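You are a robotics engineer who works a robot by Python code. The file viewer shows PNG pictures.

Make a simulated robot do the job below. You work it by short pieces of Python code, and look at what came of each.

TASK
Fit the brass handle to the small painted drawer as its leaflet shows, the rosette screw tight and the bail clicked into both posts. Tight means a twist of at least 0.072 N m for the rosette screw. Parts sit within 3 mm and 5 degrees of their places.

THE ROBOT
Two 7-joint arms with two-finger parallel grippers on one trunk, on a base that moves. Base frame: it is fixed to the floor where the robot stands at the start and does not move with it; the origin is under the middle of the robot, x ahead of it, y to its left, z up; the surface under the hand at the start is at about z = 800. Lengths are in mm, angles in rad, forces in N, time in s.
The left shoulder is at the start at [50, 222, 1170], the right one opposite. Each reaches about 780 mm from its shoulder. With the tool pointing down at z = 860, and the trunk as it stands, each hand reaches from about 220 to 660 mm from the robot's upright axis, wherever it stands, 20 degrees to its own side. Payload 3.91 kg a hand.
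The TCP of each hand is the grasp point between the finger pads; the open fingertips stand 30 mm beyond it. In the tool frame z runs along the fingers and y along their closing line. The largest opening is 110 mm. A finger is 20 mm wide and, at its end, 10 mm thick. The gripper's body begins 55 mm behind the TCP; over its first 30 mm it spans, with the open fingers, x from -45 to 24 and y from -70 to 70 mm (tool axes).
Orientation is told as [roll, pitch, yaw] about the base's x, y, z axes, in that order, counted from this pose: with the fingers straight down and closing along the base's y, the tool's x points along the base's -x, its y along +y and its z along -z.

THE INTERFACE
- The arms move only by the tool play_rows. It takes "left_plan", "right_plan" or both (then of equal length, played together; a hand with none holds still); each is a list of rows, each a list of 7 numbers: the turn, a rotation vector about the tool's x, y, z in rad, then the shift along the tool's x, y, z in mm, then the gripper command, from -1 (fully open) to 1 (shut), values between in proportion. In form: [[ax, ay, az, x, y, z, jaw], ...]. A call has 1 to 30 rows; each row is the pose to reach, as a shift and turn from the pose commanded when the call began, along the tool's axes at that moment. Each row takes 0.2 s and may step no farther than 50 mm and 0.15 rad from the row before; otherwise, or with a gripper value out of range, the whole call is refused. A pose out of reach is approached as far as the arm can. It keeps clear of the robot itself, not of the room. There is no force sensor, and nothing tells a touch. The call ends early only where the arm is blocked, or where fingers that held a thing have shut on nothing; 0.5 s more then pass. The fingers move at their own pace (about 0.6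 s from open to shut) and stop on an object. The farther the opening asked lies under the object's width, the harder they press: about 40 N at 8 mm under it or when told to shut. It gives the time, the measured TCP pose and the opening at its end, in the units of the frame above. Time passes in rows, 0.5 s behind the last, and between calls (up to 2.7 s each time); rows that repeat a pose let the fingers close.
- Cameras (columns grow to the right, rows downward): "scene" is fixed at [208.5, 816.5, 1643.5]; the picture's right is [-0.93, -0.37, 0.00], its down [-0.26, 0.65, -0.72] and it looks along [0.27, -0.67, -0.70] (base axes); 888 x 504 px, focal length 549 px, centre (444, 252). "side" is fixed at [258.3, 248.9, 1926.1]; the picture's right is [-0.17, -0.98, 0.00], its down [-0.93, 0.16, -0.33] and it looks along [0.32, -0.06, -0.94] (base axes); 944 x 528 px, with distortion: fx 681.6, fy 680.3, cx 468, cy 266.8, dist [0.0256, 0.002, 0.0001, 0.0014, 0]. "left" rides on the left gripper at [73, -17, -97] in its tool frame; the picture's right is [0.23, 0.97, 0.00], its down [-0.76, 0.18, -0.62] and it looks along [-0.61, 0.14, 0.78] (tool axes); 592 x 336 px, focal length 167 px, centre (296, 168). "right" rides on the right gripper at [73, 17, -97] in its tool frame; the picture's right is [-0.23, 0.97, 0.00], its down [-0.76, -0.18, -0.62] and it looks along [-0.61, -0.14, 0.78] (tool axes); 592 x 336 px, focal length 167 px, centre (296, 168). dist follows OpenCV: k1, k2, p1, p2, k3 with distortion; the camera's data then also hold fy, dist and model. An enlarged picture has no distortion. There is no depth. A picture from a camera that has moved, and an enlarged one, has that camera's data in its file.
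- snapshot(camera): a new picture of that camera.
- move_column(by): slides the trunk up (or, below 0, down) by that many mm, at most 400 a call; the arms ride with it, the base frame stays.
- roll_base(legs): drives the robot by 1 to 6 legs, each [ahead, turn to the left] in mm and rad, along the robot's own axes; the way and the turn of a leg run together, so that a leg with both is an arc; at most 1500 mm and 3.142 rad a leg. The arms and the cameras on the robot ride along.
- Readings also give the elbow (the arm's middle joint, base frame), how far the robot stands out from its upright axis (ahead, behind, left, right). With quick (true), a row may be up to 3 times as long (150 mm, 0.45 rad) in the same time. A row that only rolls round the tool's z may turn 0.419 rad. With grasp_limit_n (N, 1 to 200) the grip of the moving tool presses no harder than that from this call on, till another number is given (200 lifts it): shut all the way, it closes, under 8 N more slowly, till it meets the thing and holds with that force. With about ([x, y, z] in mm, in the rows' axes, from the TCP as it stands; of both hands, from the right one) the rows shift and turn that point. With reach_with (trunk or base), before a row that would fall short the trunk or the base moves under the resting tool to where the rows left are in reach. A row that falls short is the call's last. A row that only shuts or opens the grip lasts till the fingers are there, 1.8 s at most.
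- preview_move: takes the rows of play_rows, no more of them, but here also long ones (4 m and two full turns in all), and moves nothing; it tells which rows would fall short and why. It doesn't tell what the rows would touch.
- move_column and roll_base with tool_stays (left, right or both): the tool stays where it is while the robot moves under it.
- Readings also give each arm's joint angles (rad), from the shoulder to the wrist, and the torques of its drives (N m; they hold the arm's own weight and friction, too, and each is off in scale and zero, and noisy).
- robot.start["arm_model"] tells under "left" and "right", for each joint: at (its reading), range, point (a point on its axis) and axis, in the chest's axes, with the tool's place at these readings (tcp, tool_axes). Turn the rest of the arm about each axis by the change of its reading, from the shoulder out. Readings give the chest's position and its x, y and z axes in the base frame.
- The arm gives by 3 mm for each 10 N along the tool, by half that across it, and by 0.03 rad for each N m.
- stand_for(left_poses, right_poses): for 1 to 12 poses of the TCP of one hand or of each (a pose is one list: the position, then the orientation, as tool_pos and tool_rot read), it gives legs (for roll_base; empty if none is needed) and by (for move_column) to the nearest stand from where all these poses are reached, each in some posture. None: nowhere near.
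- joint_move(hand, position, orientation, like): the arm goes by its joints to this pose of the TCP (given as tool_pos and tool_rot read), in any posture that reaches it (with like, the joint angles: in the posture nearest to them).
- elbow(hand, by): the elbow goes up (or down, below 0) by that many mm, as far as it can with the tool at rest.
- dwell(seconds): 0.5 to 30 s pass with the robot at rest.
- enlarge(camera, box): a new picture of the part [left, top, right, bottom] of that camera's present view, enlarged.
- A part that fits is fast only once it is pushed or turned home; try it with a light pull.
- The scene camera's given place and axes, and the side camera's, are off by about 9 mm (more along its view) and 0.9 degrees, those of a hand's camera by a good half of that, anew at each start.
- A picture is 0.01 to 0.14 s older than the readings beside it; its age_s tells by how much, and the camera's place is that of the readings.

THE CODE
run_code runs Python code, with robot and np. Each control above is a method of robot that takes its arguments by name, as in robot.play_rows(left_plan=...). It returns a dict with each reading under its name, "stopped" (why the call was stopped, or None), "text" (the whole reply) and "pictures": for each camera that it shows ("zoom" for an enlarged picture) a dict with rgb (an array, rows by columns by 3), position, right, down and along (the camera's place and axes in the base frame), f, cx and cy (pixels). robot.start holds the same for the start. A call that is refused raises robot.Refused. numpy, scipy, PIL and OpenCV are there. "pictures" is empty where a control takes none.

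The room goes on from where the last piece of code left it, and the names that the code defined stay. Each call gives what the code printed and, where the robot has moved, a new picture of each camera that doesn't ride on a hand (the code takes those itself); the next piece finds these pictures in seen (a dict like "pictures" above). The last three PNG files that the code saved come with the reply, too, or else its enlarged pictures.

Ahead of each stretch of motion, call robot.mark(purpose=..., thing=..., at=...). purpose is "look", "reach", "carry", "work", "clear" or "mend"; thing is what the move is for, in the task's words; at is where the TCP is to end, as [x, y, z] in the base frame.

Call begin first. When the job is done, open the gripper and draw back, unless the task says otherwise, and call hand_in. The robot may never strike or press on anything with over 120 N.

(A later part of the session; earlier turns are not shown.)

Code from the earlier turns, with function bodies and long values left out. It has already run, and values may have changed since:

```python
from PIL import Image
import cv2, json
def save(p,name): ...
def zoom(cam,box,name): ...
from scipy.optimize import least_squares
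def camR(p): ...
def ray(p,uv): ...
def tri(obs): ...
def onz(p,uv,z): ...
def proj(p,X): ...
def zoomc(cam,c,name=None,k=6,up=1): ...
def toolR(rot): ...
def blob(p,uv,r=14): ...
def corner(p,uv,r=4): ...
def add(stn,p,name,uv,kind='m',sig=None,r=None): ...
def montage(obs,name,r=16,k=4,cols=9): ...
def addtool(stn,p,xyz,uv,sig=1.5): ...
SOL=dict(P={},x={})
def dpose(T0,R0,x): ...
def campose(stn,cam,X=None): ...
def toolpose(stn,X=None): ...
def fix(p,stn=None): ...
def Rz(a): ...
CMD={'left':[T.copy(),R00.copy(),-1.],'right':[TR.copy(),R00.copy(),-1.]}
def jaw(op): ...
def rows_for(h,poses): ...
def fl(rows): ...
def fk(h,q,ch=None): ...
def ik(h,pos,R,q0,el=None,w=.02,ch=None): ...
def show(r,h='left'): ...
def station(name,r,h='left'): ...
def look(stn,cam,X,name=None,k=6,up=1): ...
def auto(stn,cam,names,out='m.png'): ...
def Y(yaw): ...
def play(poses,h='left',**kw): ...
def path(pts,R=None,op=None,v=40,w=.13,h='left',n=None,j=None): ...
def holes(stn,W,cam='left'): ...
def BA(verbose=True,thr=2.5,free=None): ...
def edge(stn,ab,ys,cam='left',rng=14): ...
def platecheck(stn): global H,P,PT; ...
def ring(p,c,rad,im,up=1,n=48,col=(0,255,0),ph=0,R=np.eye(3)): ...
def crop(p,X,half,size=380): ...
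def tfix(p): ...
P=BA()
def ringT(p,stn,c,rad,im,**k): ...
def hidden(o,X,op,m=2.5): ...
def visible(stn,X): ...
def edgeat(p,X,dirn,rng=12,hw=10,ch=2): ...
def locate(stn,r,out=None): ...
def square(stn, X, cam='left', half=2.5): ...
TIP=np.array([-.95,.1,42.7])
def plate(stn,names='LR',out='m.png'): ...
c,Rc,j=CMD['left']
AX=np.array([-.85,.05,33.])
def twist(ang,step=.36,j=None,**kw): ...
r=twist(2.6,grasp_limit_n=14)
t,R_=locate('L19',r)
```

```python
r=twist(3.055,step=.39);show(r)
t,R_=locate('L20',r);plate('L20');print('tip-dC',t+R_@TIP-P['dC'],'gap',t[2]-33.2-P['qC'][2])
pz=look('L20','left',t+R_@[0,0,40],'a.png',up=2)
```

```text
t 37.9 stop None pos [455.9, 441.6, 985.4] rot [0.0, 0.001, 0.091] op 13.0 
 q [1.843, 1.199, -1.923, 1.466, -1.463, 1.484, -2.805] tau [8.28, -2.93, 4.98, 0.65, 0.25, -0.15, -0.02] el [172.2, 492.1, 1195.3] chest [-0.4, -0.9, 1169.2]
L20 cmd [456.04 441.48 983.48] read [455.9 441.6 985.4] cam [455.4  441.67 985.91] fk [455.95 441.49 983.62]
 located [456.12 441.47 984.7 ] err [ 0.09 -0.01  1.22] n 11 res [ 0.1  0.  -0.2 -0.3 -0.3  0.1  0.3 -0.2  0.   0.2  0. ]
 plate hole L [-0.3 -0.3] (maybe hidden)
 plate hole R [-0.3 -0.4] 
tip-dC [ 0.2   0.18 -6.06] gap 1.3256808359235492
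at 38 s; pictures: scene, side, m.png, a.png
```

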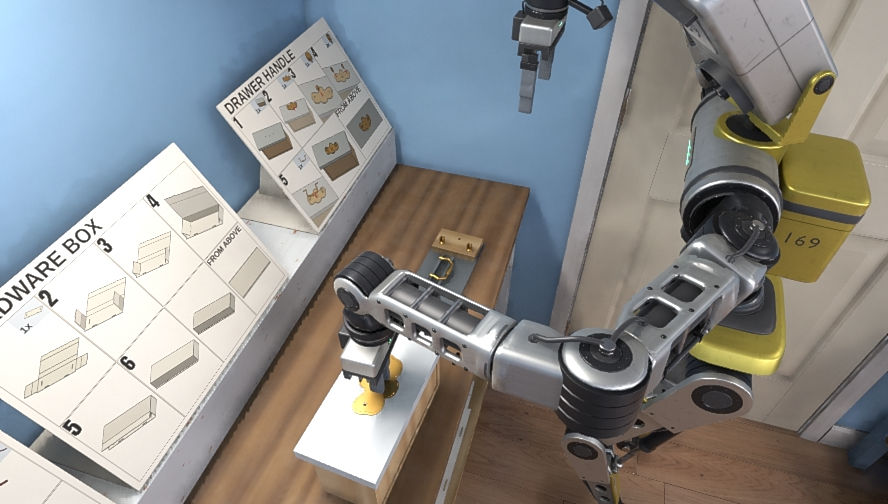

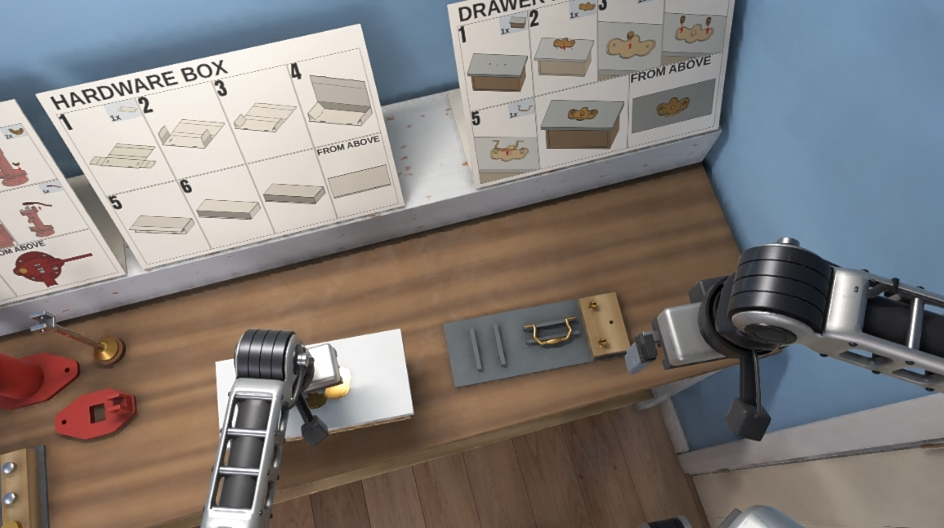

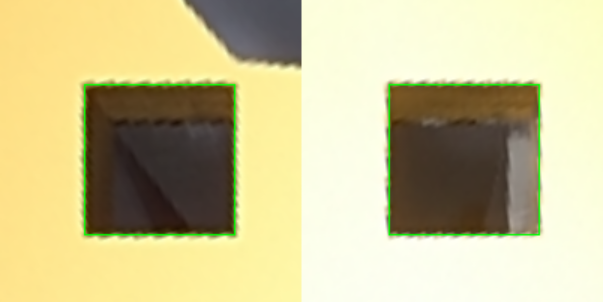

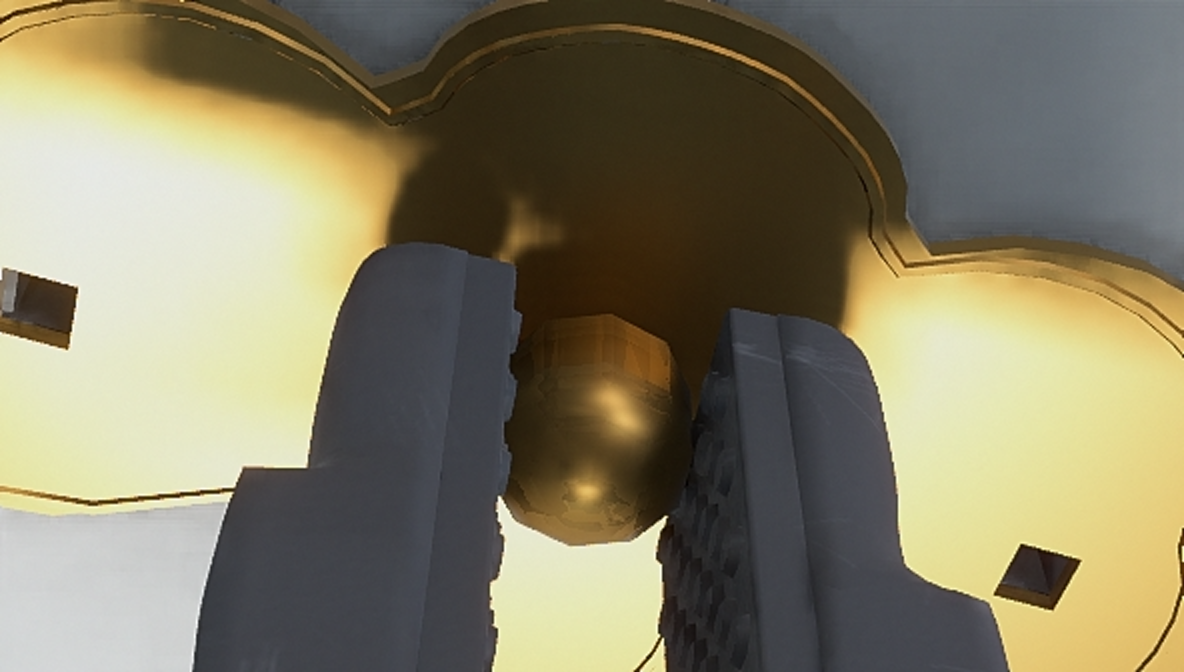

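```python
def regrip(pos,back=9*np.pi/5,op=23,**kw):
    c,Rc,_=CMD['left'];d=[float(v) for v in Rc.T@(np.array(pos)-c)];N=int(np.ceil(back/.41));jo=jaw(op)
    rows=[[0,0,0,0,0,0,jo],[0,0,-.12,*d,jo]]+[[0,0,float(-.12-(back-.12)*(i+1)/N),*d,jo] for i in range(N)]+[[0,0,float(-back),*d,1.]]
    r=robot.play_rows(left_plan=rows,**kw);CMD['left']=[np.array(pos,float),Rc@Rz(-back),1.]
    if r['stopped'] or 'short' in r['text']: print('!!',r['text'])
    return r
r=regrip((456.8,441.6,984.0));show(r)
AX=np.array([0,0,33.])
t,R_=locate('L21',r);plate('L21');print('hole in tool',R_.T@(P['qC']*[0,0,1]+P['dC']*[1,1,0]-t))
pz=look('L21','left',t+R_@[0,0,40],'a.png',up=2)
```

```text
t 43.0 stop None pos [457.7, 441.6, 984.0] rot [0.003, -0.002, -0.531] op 13.1 
 q [1.96, 1.178, -2.086, 1.466, -1.41, 1.433, 2.852] tau [9.66, -3.22, 5.14, -0.64, -0.03, 0.03, 0.01] el [172.0, 488.4, 1209.5] chest [-0.3, -0.9, 1169.0]
L21 cmd [456.8 441.6 984. ] read [457.7 441.6 984. ] cam [456.32 442.7  985.58] fk [456.73 441.32 983.63]
 located [457.12 441.42 984.35] err [ 0.32 -0.18  0.35] n 9 res [ 0.2 -0.1 -0.2  0.   0.   0.2  0.1 -0.  -0.2]
 plate hole L [-0.2  -0.25] 
 plate hole R [-0.1 -0.3] (maybe hidden)
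hole in tool [ 0.3  -0.19 34.18]
at 43 s; pictures: scene, side, m.png, a.png
```

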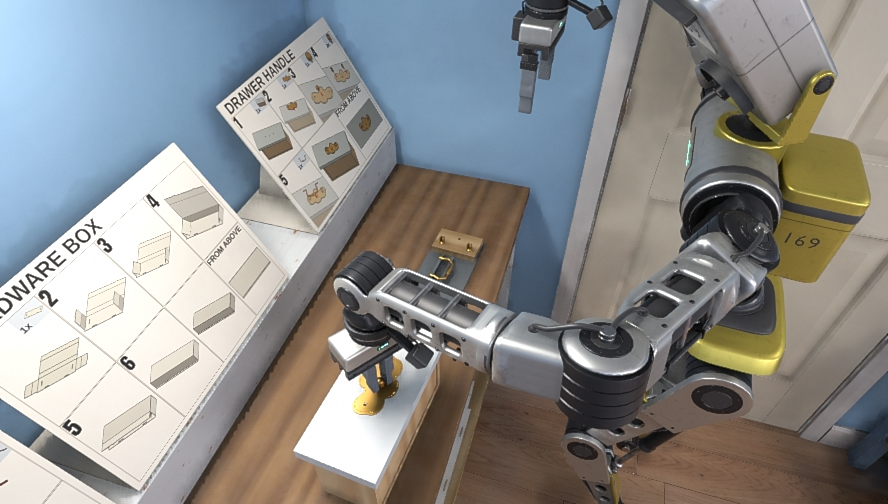

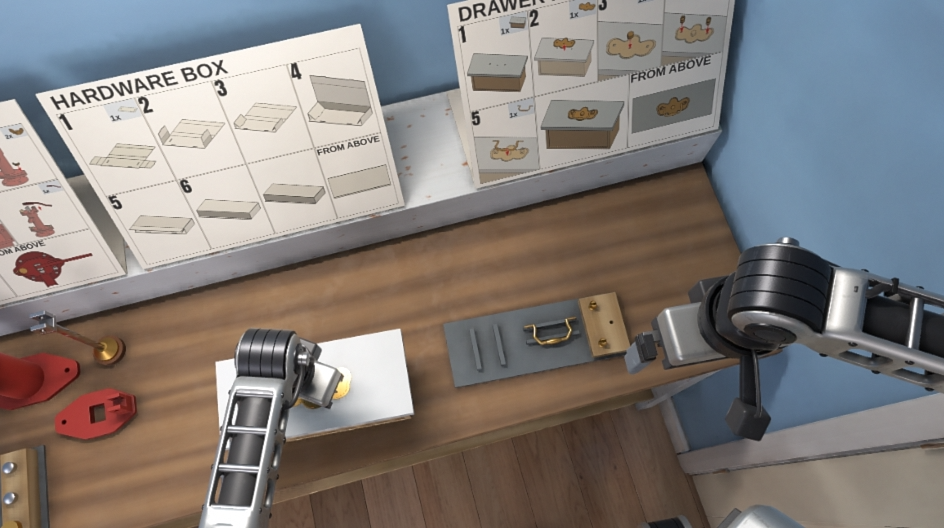

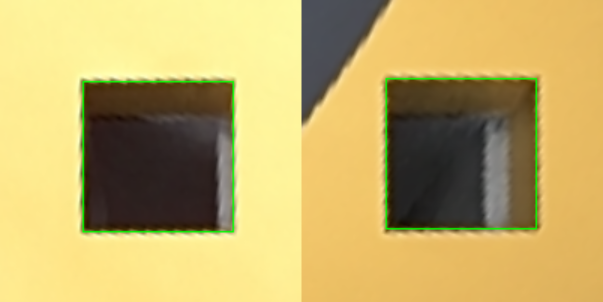

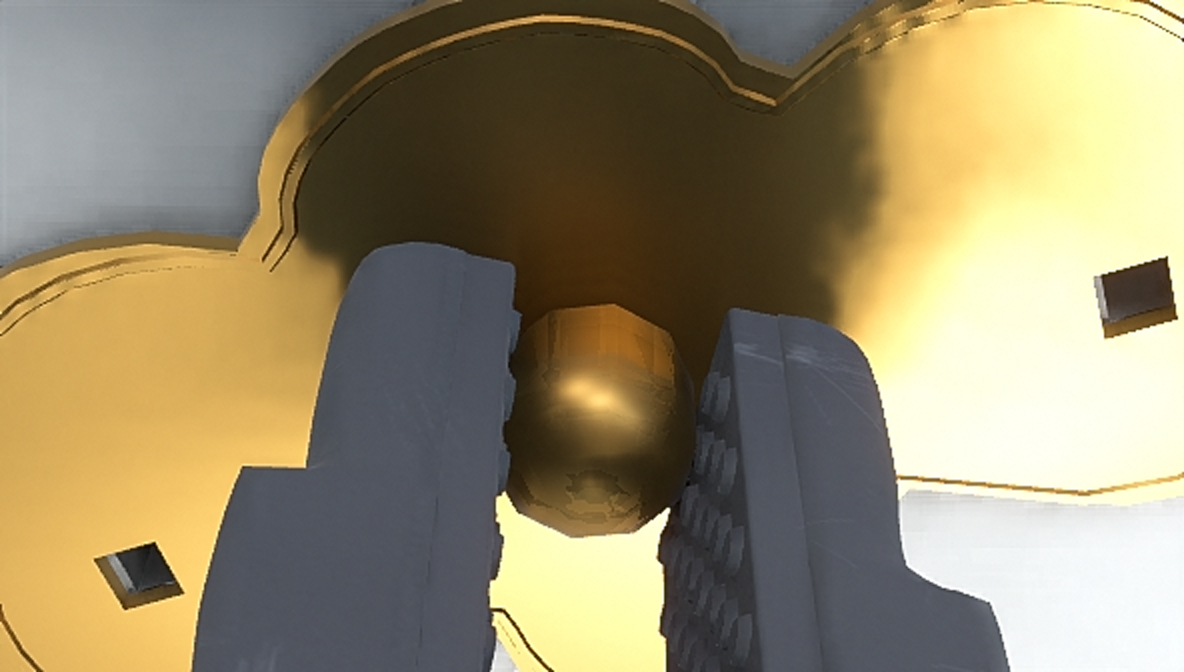

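```python
def twist(ang,step=.39,j=None,dz=None,**kw):
    c,Rc,j0=CMD['left'];j=j0 if j is None else j;N=int(np.ceil(abs(ang)/step));dz=ang*.72/2/np.pi if dz is None else dz
    rows=[[0.,0.,float(ang*(i+1)/N),0.,0.,float(dz*(i+1)/N),float(j)] for i in range(N)]
    r=robot.play_rows(left_plan=rows,**kw)
    CMD['left']=[c+Rc@[0,0,dz],Rc@Rz(ang),j]
    if r['stopped'] or 'short' in r['text']: print('!!',r['text'])
    return r
HZ=984.35-P['qC'][2]-1.33
def scheck(stn):
    global pz,t,R_
    show(r);t,R_=locate(stn,r);plate(stn);print('gap',t[2]-HZ-P['qC'][2]);pz=look(stn,'left',t+R_@[0,0,40],'a.png',up=2)
r=twist(4.2,dz=.7);scheck('L22')
```

```text
t 45.7 stop None pos [457.5, 441.9, 983.5] rot [0.002, -0.005, 1.546] op 13.1 
 q [1.895, 1.185, -2.0, 1.464, -1.442, 1.461, -1.349] tau [10.17, -2.99, 5.71, 0.35, 0.4, -0.27, -0.03] el [173.7, 490.9, 1206.1] chest [-0.1, 0.7, 1171.0]
L22 cmd [456.8 441.6 983.3] read [457.5 441.9 983.5] cam [456.65 442.55 985.43] fk [457.1  442.52 984.42]
 located [456.96 442.37 983.77] err [0.16 0.77 0.47] n 10 res [ 0.   0.1  0.  -0.1  0.  -0.2  0.1  0.1 -0.   0. ]
 plate hole L [-1.35 -1.1 ] (maybe hidden)
 plate hole R [-0.2   0.45] 
gap 0.7476747744333352
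at 46 s; pictures: scene, side, m.png, a.png
```

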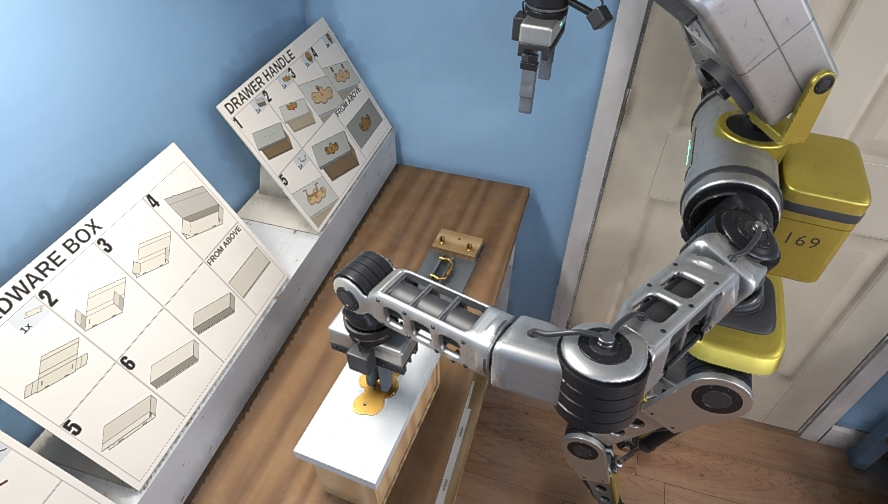

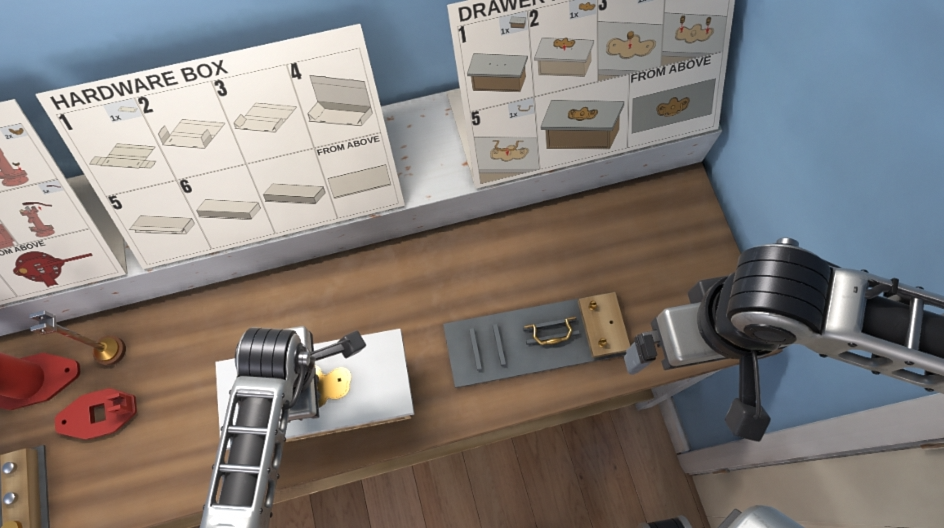

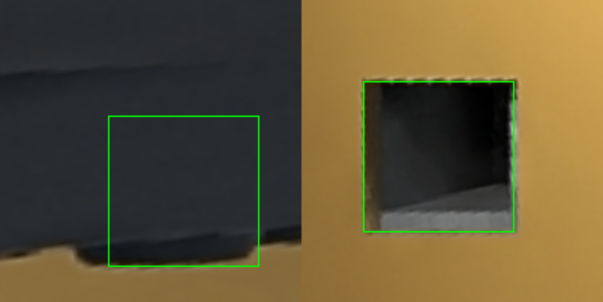

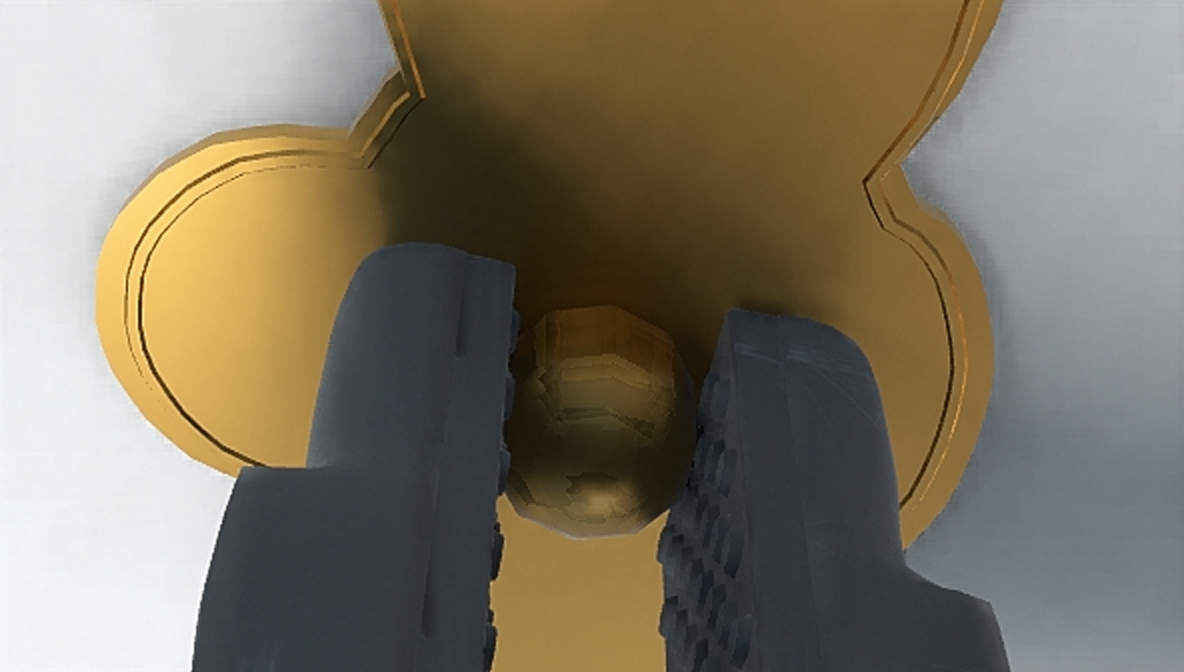

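```python
def drawer_check():
    for cam,ns in(('side',['c2','c3']),('scene',['c1','c4'])):
        for n in ns:
            p=look(None,cam,P[n]);q=fix(p);uv=corner(p,proj(q,P[n]),8);uv=corner(p,uv,4);print(' ',cam,n,(onz(q,uv,P[n][2])-P[n])[:2],end='')
    print()
drawer_check()
r=twist(9*np.pi/5-4.2);scheck('L23');drawer_check()
```

```text
side c2 [-0.31  0.46]  side c3 [-0.3   0.33]  scene c1 [-0.38  0.51]  scene c4 [-0.45  0.4 ]
t 46.9 stop None pos [457.2, 441.6, 984.8] rot [0.0, -0.002, 0.088] op 13.1 
 q [1.852, 1.197, -1.937, 1.466, -1.461, 1.475, -2.806] tau [9.33, -1.85, 5.6, -0.19, 0.07, -0.07, -0.01] el [174.4, 491.8, 1198.2] chest [0.0, 0.4, 1170.7]
L23 cmd [456.8  441.6  983.13] read [457.2 441.6 984.8] cam [456.65 441.51 985.81] fk [457.28 442.8  984.68]
 located [456.76 441.65 983.73] err [-0.04  0.05  0.6 ] n 11 res [ 0.3 -0.  -0.2 -0.1 -0.1  0.1  0.1  0.   0.   0.1 -0. ]
 plate hole L [-0.45 -0.2 ] (maybe hidden)
 plate hole R [-0.4  -0.25] 
gap 0.7149203522585594
  side c2 [-0.31  0.45]  side c3 [-0.37  0.31]  scene c1 [-0.39  0.51]  scene c4 [-0.45  0.4 ]
at 47 s; pictures: scene, side, m.png, a.png
```

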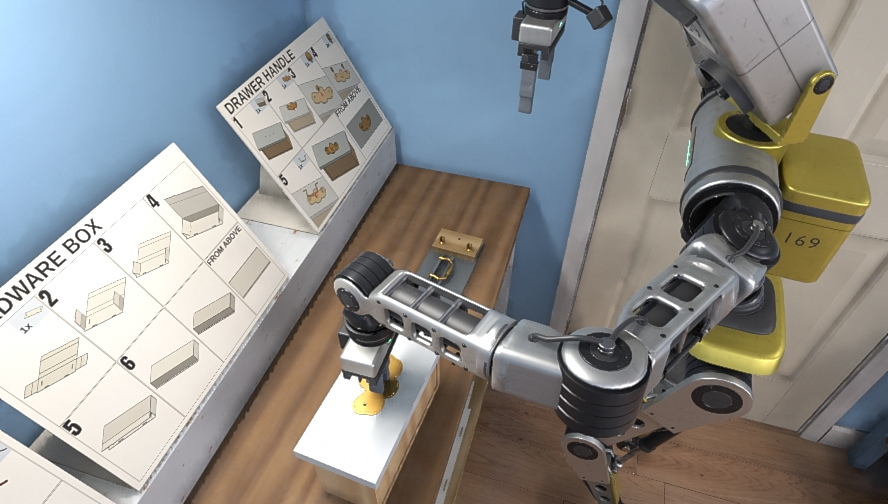

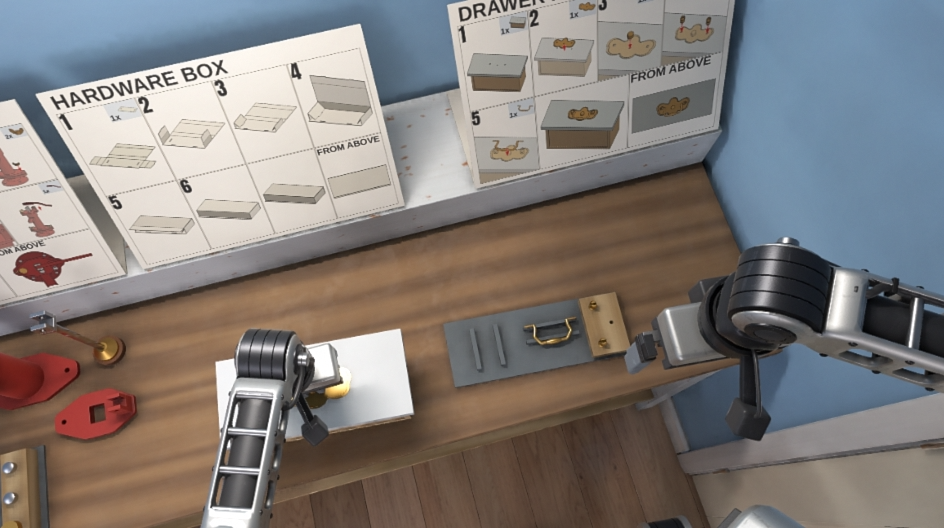

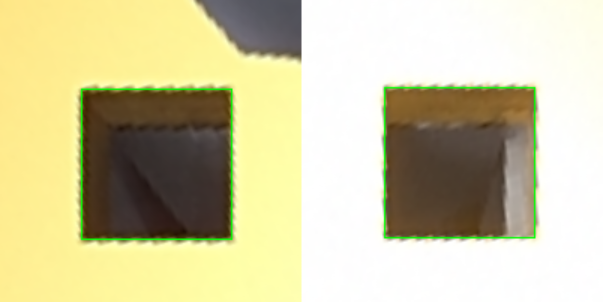

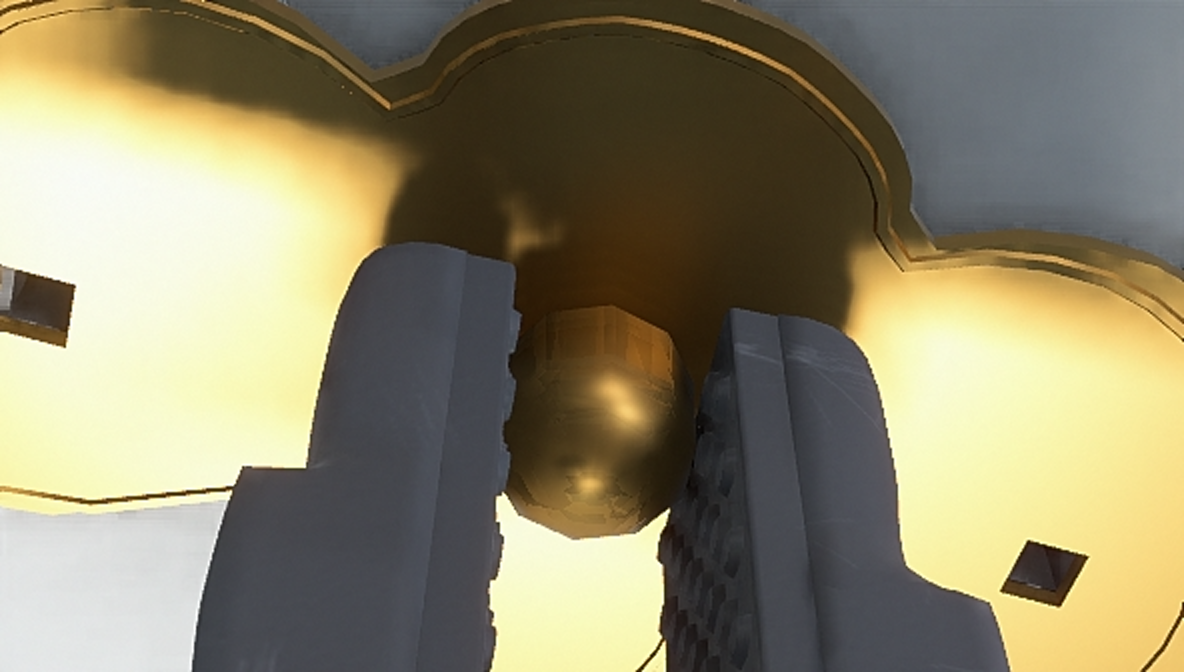

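```python
P=SOL['P'];P0={k:v.copy() for k,v in P.items()}
DN=['c1','c2','c3','c4','dC','dL','dR','qC','qL','qR']
def drawer_update():
    A=[];B=[]
    for cam,ns in(('side',['c2','c3']),('scene',['c1','c4'])):
        for n in ns:
            p=look(None,cam,P[n]);q=fix(p);uv=corner(p,proj(q,P[n]),8);uv=corner(p,uv,4);A.append(P0[n]);B.append(onz(q,uv,P[n][2]))
    A=np.array(A);B=np.array(B);c=P0['dC']
    s=least_squares(lambda x:(((A-c)@Rz(x[2]).T+c+[x[0],x[1],0])-B)[:,:2].ravel(),np.zeros(3),loss='soft_l1',f_scale=.2);x=s.x
    for n in DN: P[n]=Rz(x[2])@(P0[n]-c)+c+[x[0],x[1],0]
    print(' drawer moved',x[:2],'deg',round(np.degrees(x[2]),2),'res',np.abs(s.fun).max().round(2))
drawer_update()
r=regrip((*P['dC'][:2],983.0));show(r)
t,R_=locate('L24',r);HZ=t[2]-P['qC'][2]-.7;print('hole in tool',R_.T@(P['qC']*[0,0,1]+P['dC']*[1,1,0]-t))
pz=look('L24','left',t+R_@[0,0,40],'b.png',up=2)
r=twist(2.6);scheck('L25')
```

```text
drawer moved [-0.38  0.42] deg 0.02 res 0.08
t 51.9 stop None pos [457.2, 441.4, 984.3] rot [0.002, -0.002, -0.532] op 13.1 
 q [1.99, 1.171, -2.131, 1.466, -1.395, 1.417, 2.848] tau [9.62, -3.28, 5.17, -0.81, 0.0, 0.03, 0.01] el [176.9, 490.1, 1214.0] chest [0.5, -0.7, 1169.0]
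L24 cmd [456.47 441.89 983.  ] read [457.2 441.4 984.3] cam [456.44 442.99 984.29] fk [457.6  441.7  983.07]
 located [456.83 441.92 983.09] err [0.36 0.04 0.09] n 9 res [ 0.3  0.1 -0.2  0.  -0.1 -0.1  0.   0.   0. ]
hole in tool [ 0.35 -0.28 32.91]
t 53.8 stop None pos [455.8, 442.6, 984.3] rot [0.0, 0.0, -3.137] op 13.1 
 q [1.929, 1.182, -2.047, 1.463, -1.421, 1.447, 0.243] tau [9.72, -2.56, 5.55, -0.71, 0.01, -0.09, 0.04] el [174.7, 493.8, 1205.3] chest [0.5, -0.7, 1169.2]
L25 cmd [456.47 441.89 982.7 ] read [455.8 442.6 984.3] cam [456.64 441.54 984.54] fk [456.97 441.45 982.67]
 located [456.46 441.72 982.85] err [-0.01 -0.17  0.15] n 13 res [ 0.1  0.2  0.   0.  -0.2 -0.2 -0.   0.2  0.   0.1 -0.  -0.   0. ]
 plate hole L [-0.1 -0.5] 
 plate hole R [0.   0.95] 
gap 0.46785199091289087
at 54 s; pictures: scene, side, b.png, m.png, a.png
```

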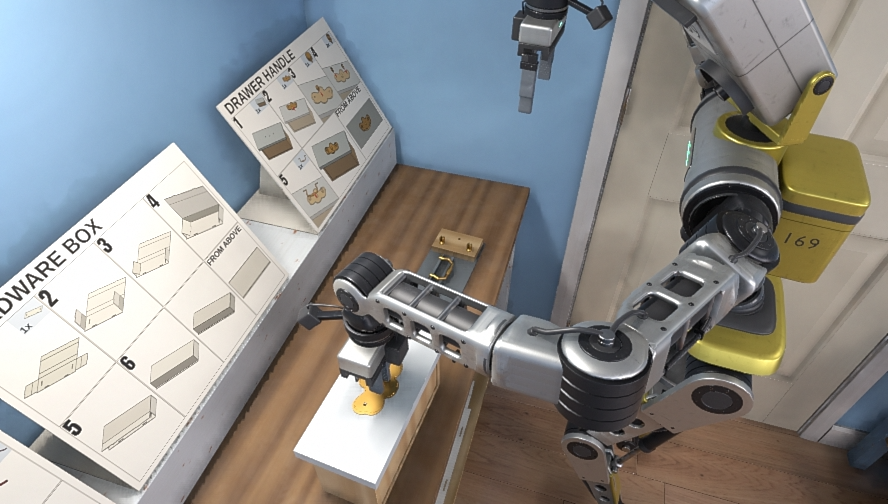

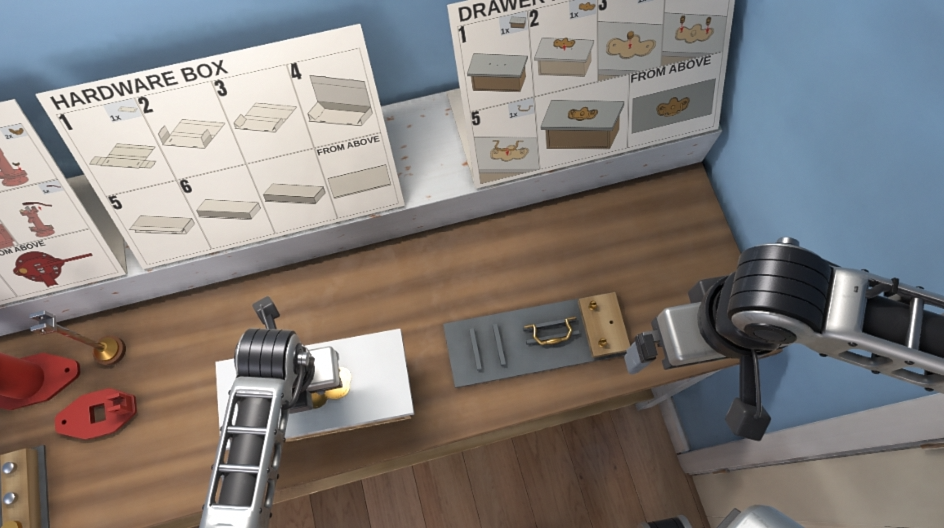

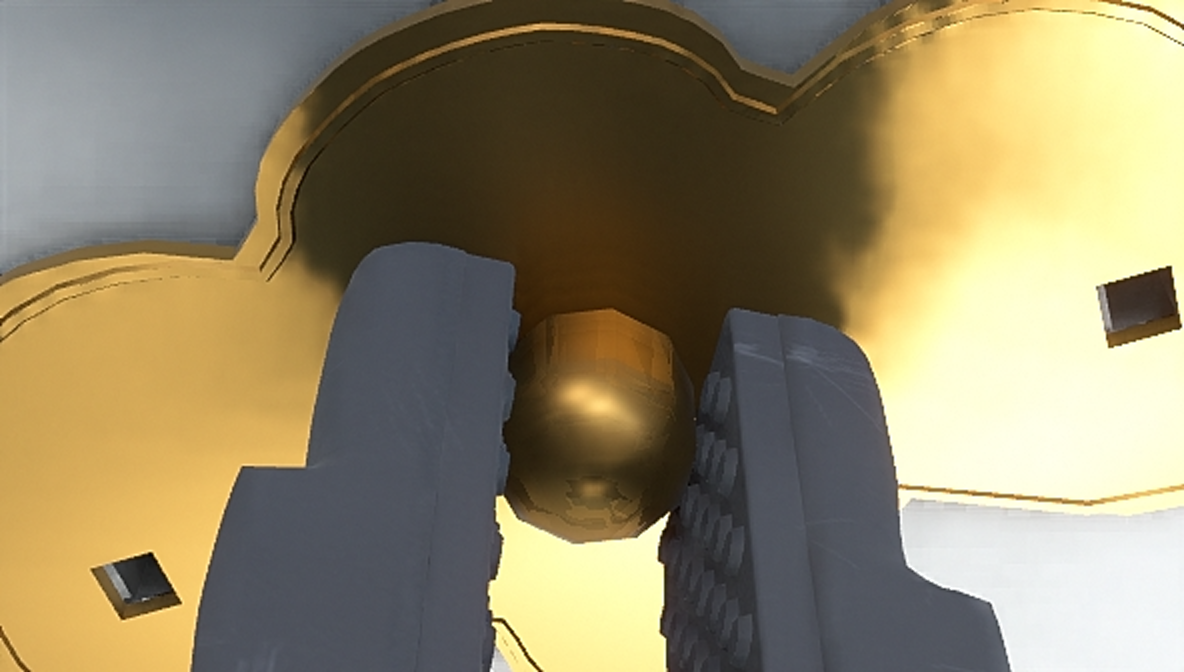

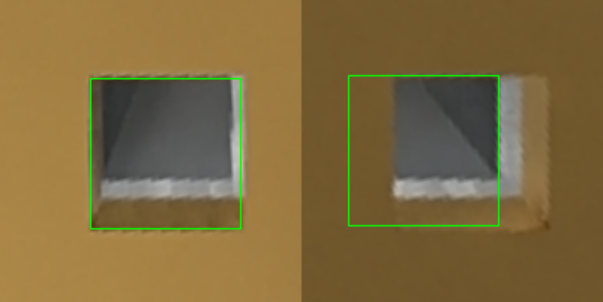

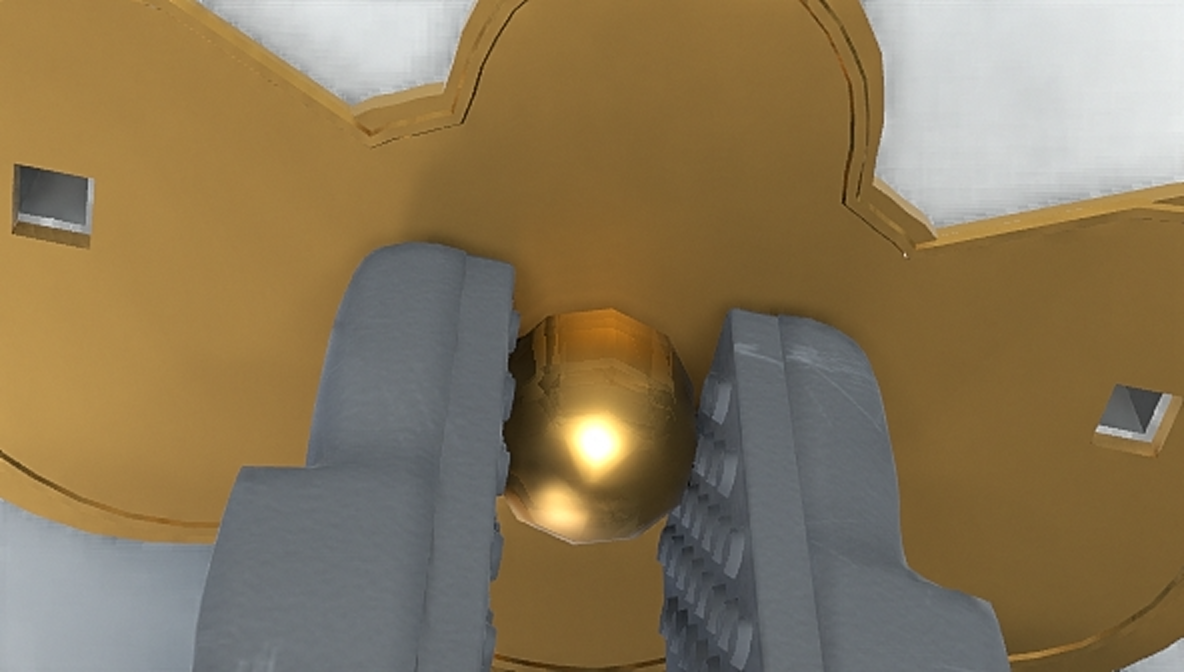

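```python
r=twist(1.55);drawer_update();scheck('L26')
```

```text
drawer moved [-0.36  0.43] deg 0.04 res 0.08
t 55.0 stop None pos [456.0, 442.8, 984.1] rot [0.002, -0.002, 1.594] op 13.1 
 q [1.881, 1.19, -1.981, 1.466, -1.447, 1.464, -1.304] tau [9.29, -1.83, 5.42, -0.47, -0.01, 0.05, 0.0] el [171.8, 492.3, 1197.5] chest [-0.2, 0.4, 1169.4]
L26 cmd [456.47 441.89 982.52] read [456.  442.8 984.1] cam [456.43 441.96 983.92] fk [456.63 442.17 982.39]
 located [456.6  442.27 982.52] err [ 0.12  0.39 -0.01] n 9 res [-0.1  0.1 -0.1  0.   0.1  0.1  0.6 -4.5  0.6]
 plate hole L [-2.25 -1.95] (maybe hidden)
 plate hole R [-0.15 -0.2 ] 
gap 0.1318099605784937
at 55 s; pictures: scene, side, m.png, a.png
```

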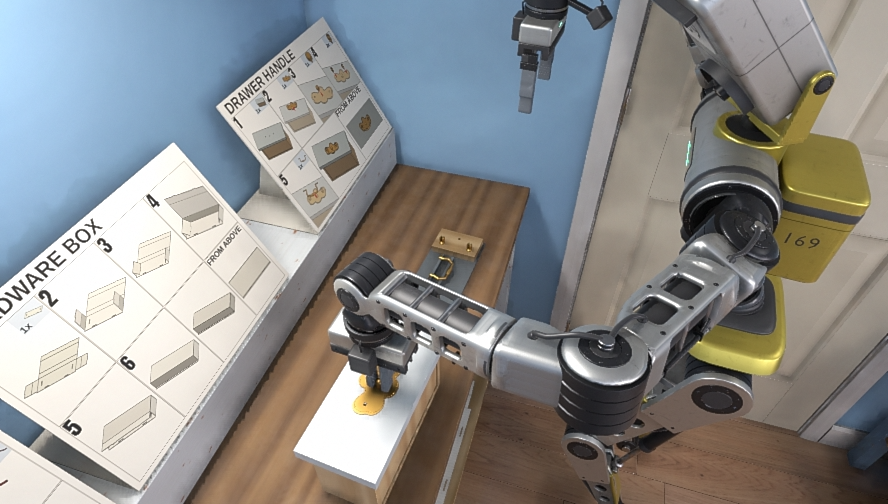

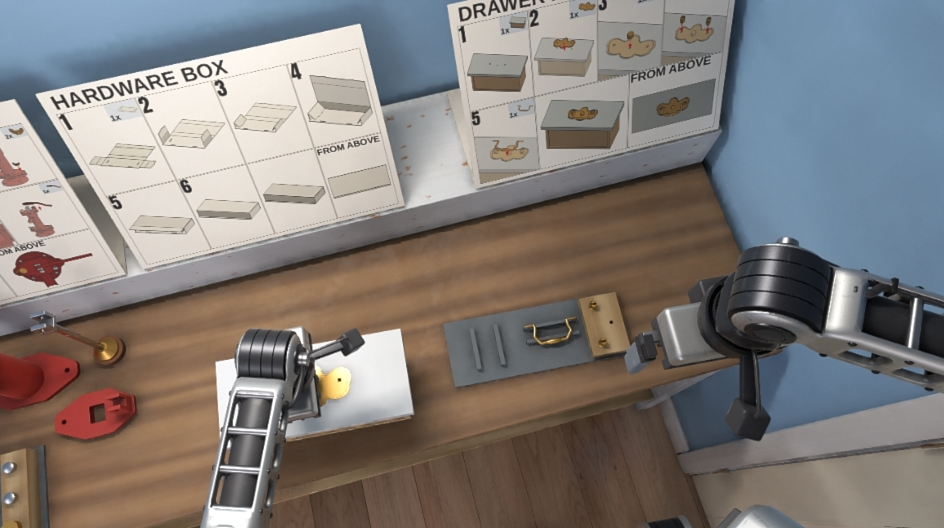

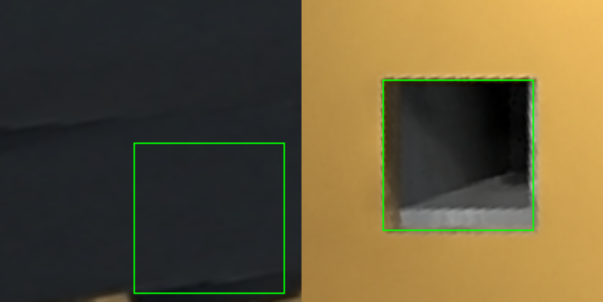

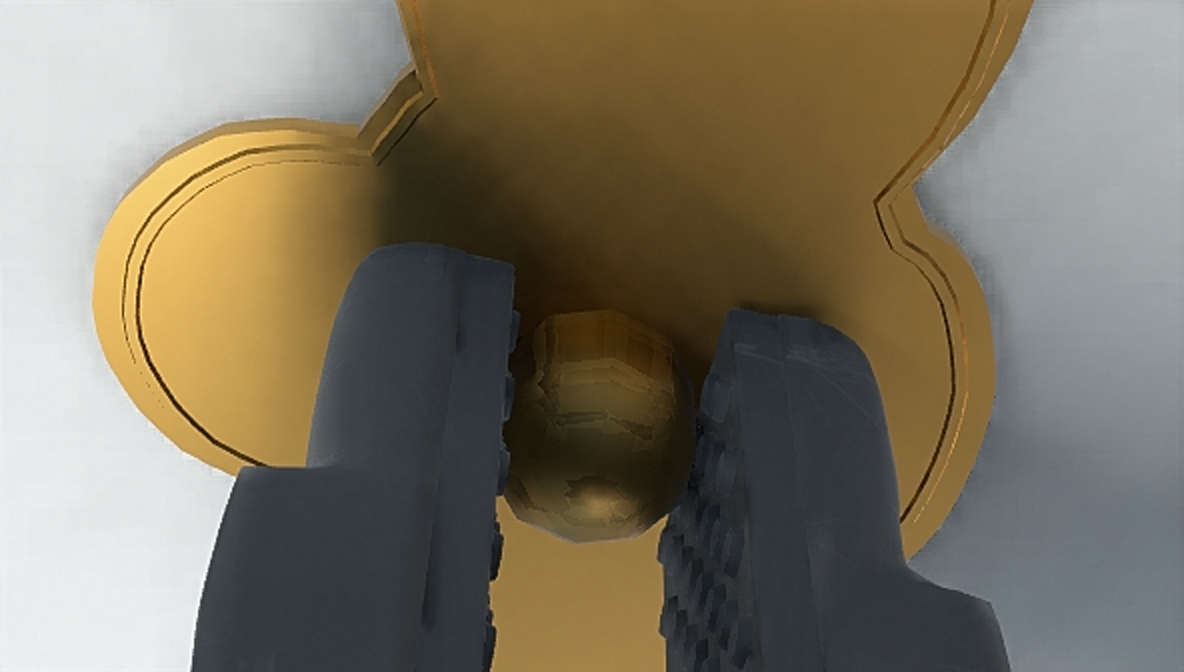

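```python
def loaded(r): return r['left_joint torques'][6]<-.08 or r['left_opening']>13.25
r=twist(.75,step=.3)
if not loaded(r):
    show(r);t,R_=locate('L27a',r);d=plate('L27a','R',out=None)['R']-P['dR']
    if abs(d[0])<.7: r=twist(9*np.pi/5-2.6-1.55-.75,step=.3)
drawer_update();scheck('L27')
```

```text
t 55.9 stop None pos [456.1, 442.8, 984.0] rot [0.001, 0.0, 0.848] op 13.1 
 q [1.871, 1.194, -1.97, 1.464, -1.449, 1.464, -2.054] tau [7.92, -1.83, 4.39, 0.17, 0.35, 0.46, -0.04] el [171.8, 492.3, 1197.5] chest [-0.0, -0.3, 1171.4]
L27a cmd [456.47 441.89 982.44] read [456.1 442.8 984. ] cam [456.78 441.8  982.62] fk [456.57 442.55 983.44]
 located [456.72 442.42 982.38] err [ 0.24  0.54 -0.06] n 12 res [ 0.3  0.1 -0.1 -0.1 -0.3  0.  -0.1 -0.1 -0.1  0.1  0.1  0. ]
 plate hole R [-0.2 -0.1] 
 drawer moved [-0.49  0.41] deg 0.04 res 0.09
t 56.9 stop None pos [455.9, 442.7, 984.0] rot [0.0, -0.005, 0.096] op 13.1 
 q [1.888, 1.196, -1.991, 1.47, -1.442, 1.456, -2.805] tau [9.34, -1.71, 4.93, 0.16, 0.21, 0.43, 0.02] el [172.8, 492.2, 1200.7] chest [0.7, -0.2, 1169.0]
L27 cmd [456.47 441.89 982.35] read [455.9 442.7 984. ] cam [455.9  442.2  984.43] fk [456.56 442.22 981.27]
 located [456.31 441.98 982.49] err [-0.17  0.1   0.14] n 11 res [ 0.1  0.  -0.1 -0.5 -0.2  0.1  0.3  0.1 -0.   0.2 -0.2]
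 plate hole L [-0.4 -0.3] (maybe hidden)
 plate hole R [-0.35 -0.4 ] 
gap 0.10646090176737744
at 57 s; pictures: scene, side, m.png, a.png
```

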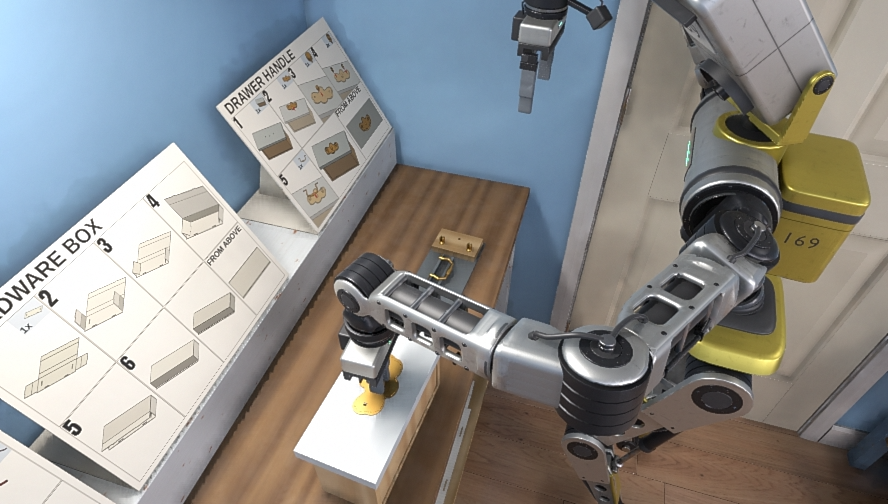

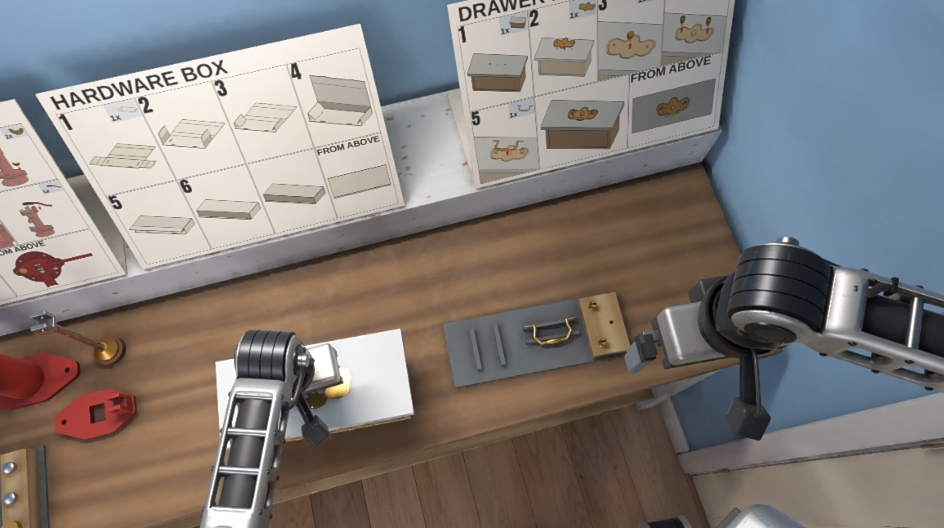

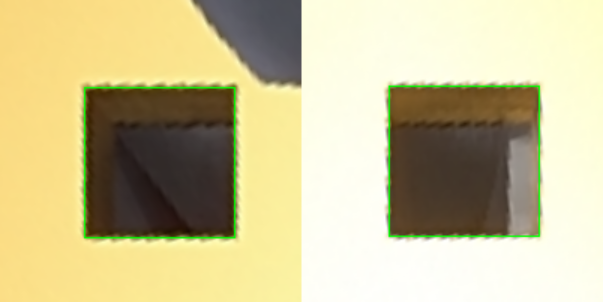

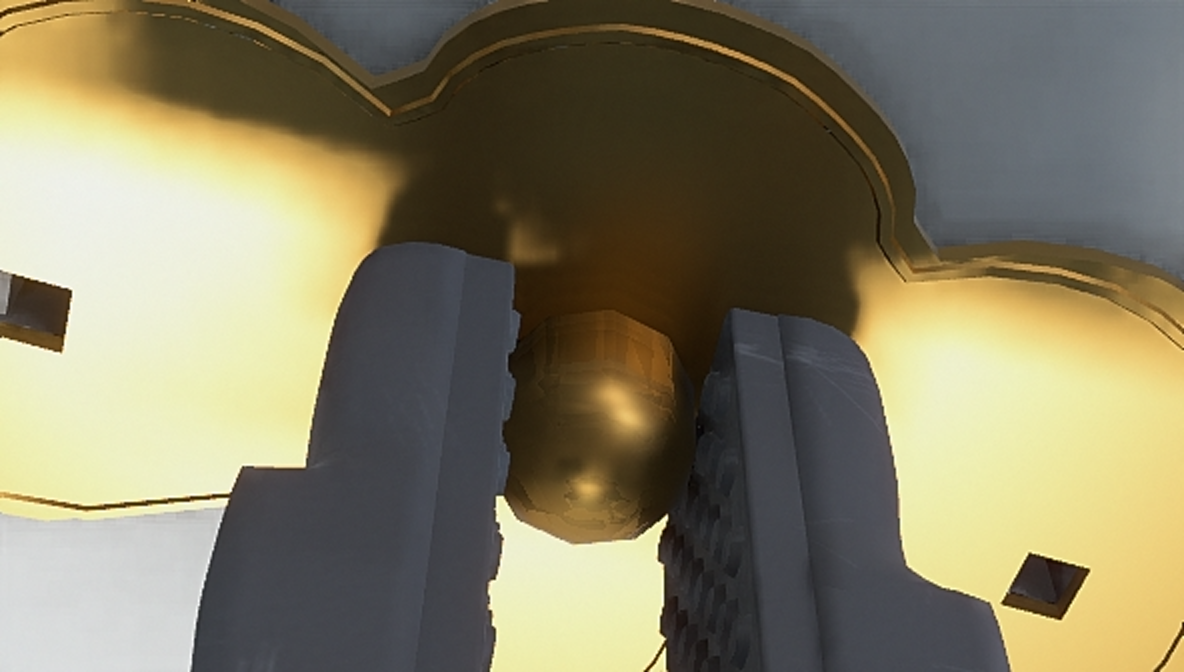

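```python
r=regrip((*P['dC'][:2],982.8),back=7*np.pi/5);show(r)
t,R_=locate('L28',r);HZ=t[2]-P['qC'][2]-.1;print('hole in tool',R_.T@(P['qC']*[0,0,1]+P['dC']*[1,1,0]-t))
pz=look('L28','left',t+R_@[0,0,40],'b.png',up=2)
r=twist(1.3,step=.3);drawer_update();scheck('L29')
```

```text
t 61.1 stop None pos [456.1, 442.9, 984.2] rot [0.0, -0.001, -1.788] op 13.0 
 q [1.95, 1.178, -2.079, 1.461, -1.408, 1.433, 1.588] tau [10.28, -2.5, 5.29, -0.3, -0.08, -0.09, 0.06] el [171.6, 489.3, 1209.1] chest [0.4, -0.2, 1169.3]
L28 cmd [456.36 441.88 982.8 ] read [456.1 442.9 984.2] cam [456.33 442.15 984.68] fk [457.36 442.22 982.19]
 located [456.58 442.37 982.65] err [ 0.22  0.5  -0.15] n 9 res [ 0.1  0.1  0.1  0.1 -0.1 -0.  -0.  -0.1  0.1]
hole in tool [-0.48 -0.1  32.48]
 drawer moved [-0.35  0.43] deg 0.04 res 0.08
t 62.5 stop None pos [456.3, 442.5, 984.0] rot [-0.005, 0.002, -3.094] op 12.9 
 q [1.908, 1.183, -2.021, 1.464, -1.436, 1.45, 0.293] tau [9.44, -3.26, 5.72, 0.03, 0.35, -0.25, 0.01] el [175.8, 491.9, 1206.5] chest [0.1, -0.8, 1171.7]
L29 cmd [456.36 441.88 982.65] read [456.3 442.5 984. ] cam [456.42 442.4  983.73] fk [457.72 441.16 984.27]
 located [456.96 441.46 982.6 ] err [ 0.6  -0.41 -0.06] n 11 res [-0.1 -0.1  0.4 -0.1 -0.6 -0.   0.4  0.3 -0.4  0.2  0.5]
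 plate hole L [ 0.  -0.6] 
 plate hole R [0.   0.95] 
gap 0.04027823517890283
at 62 s; pictures: scene, side, b.png, m.png, a.png
```

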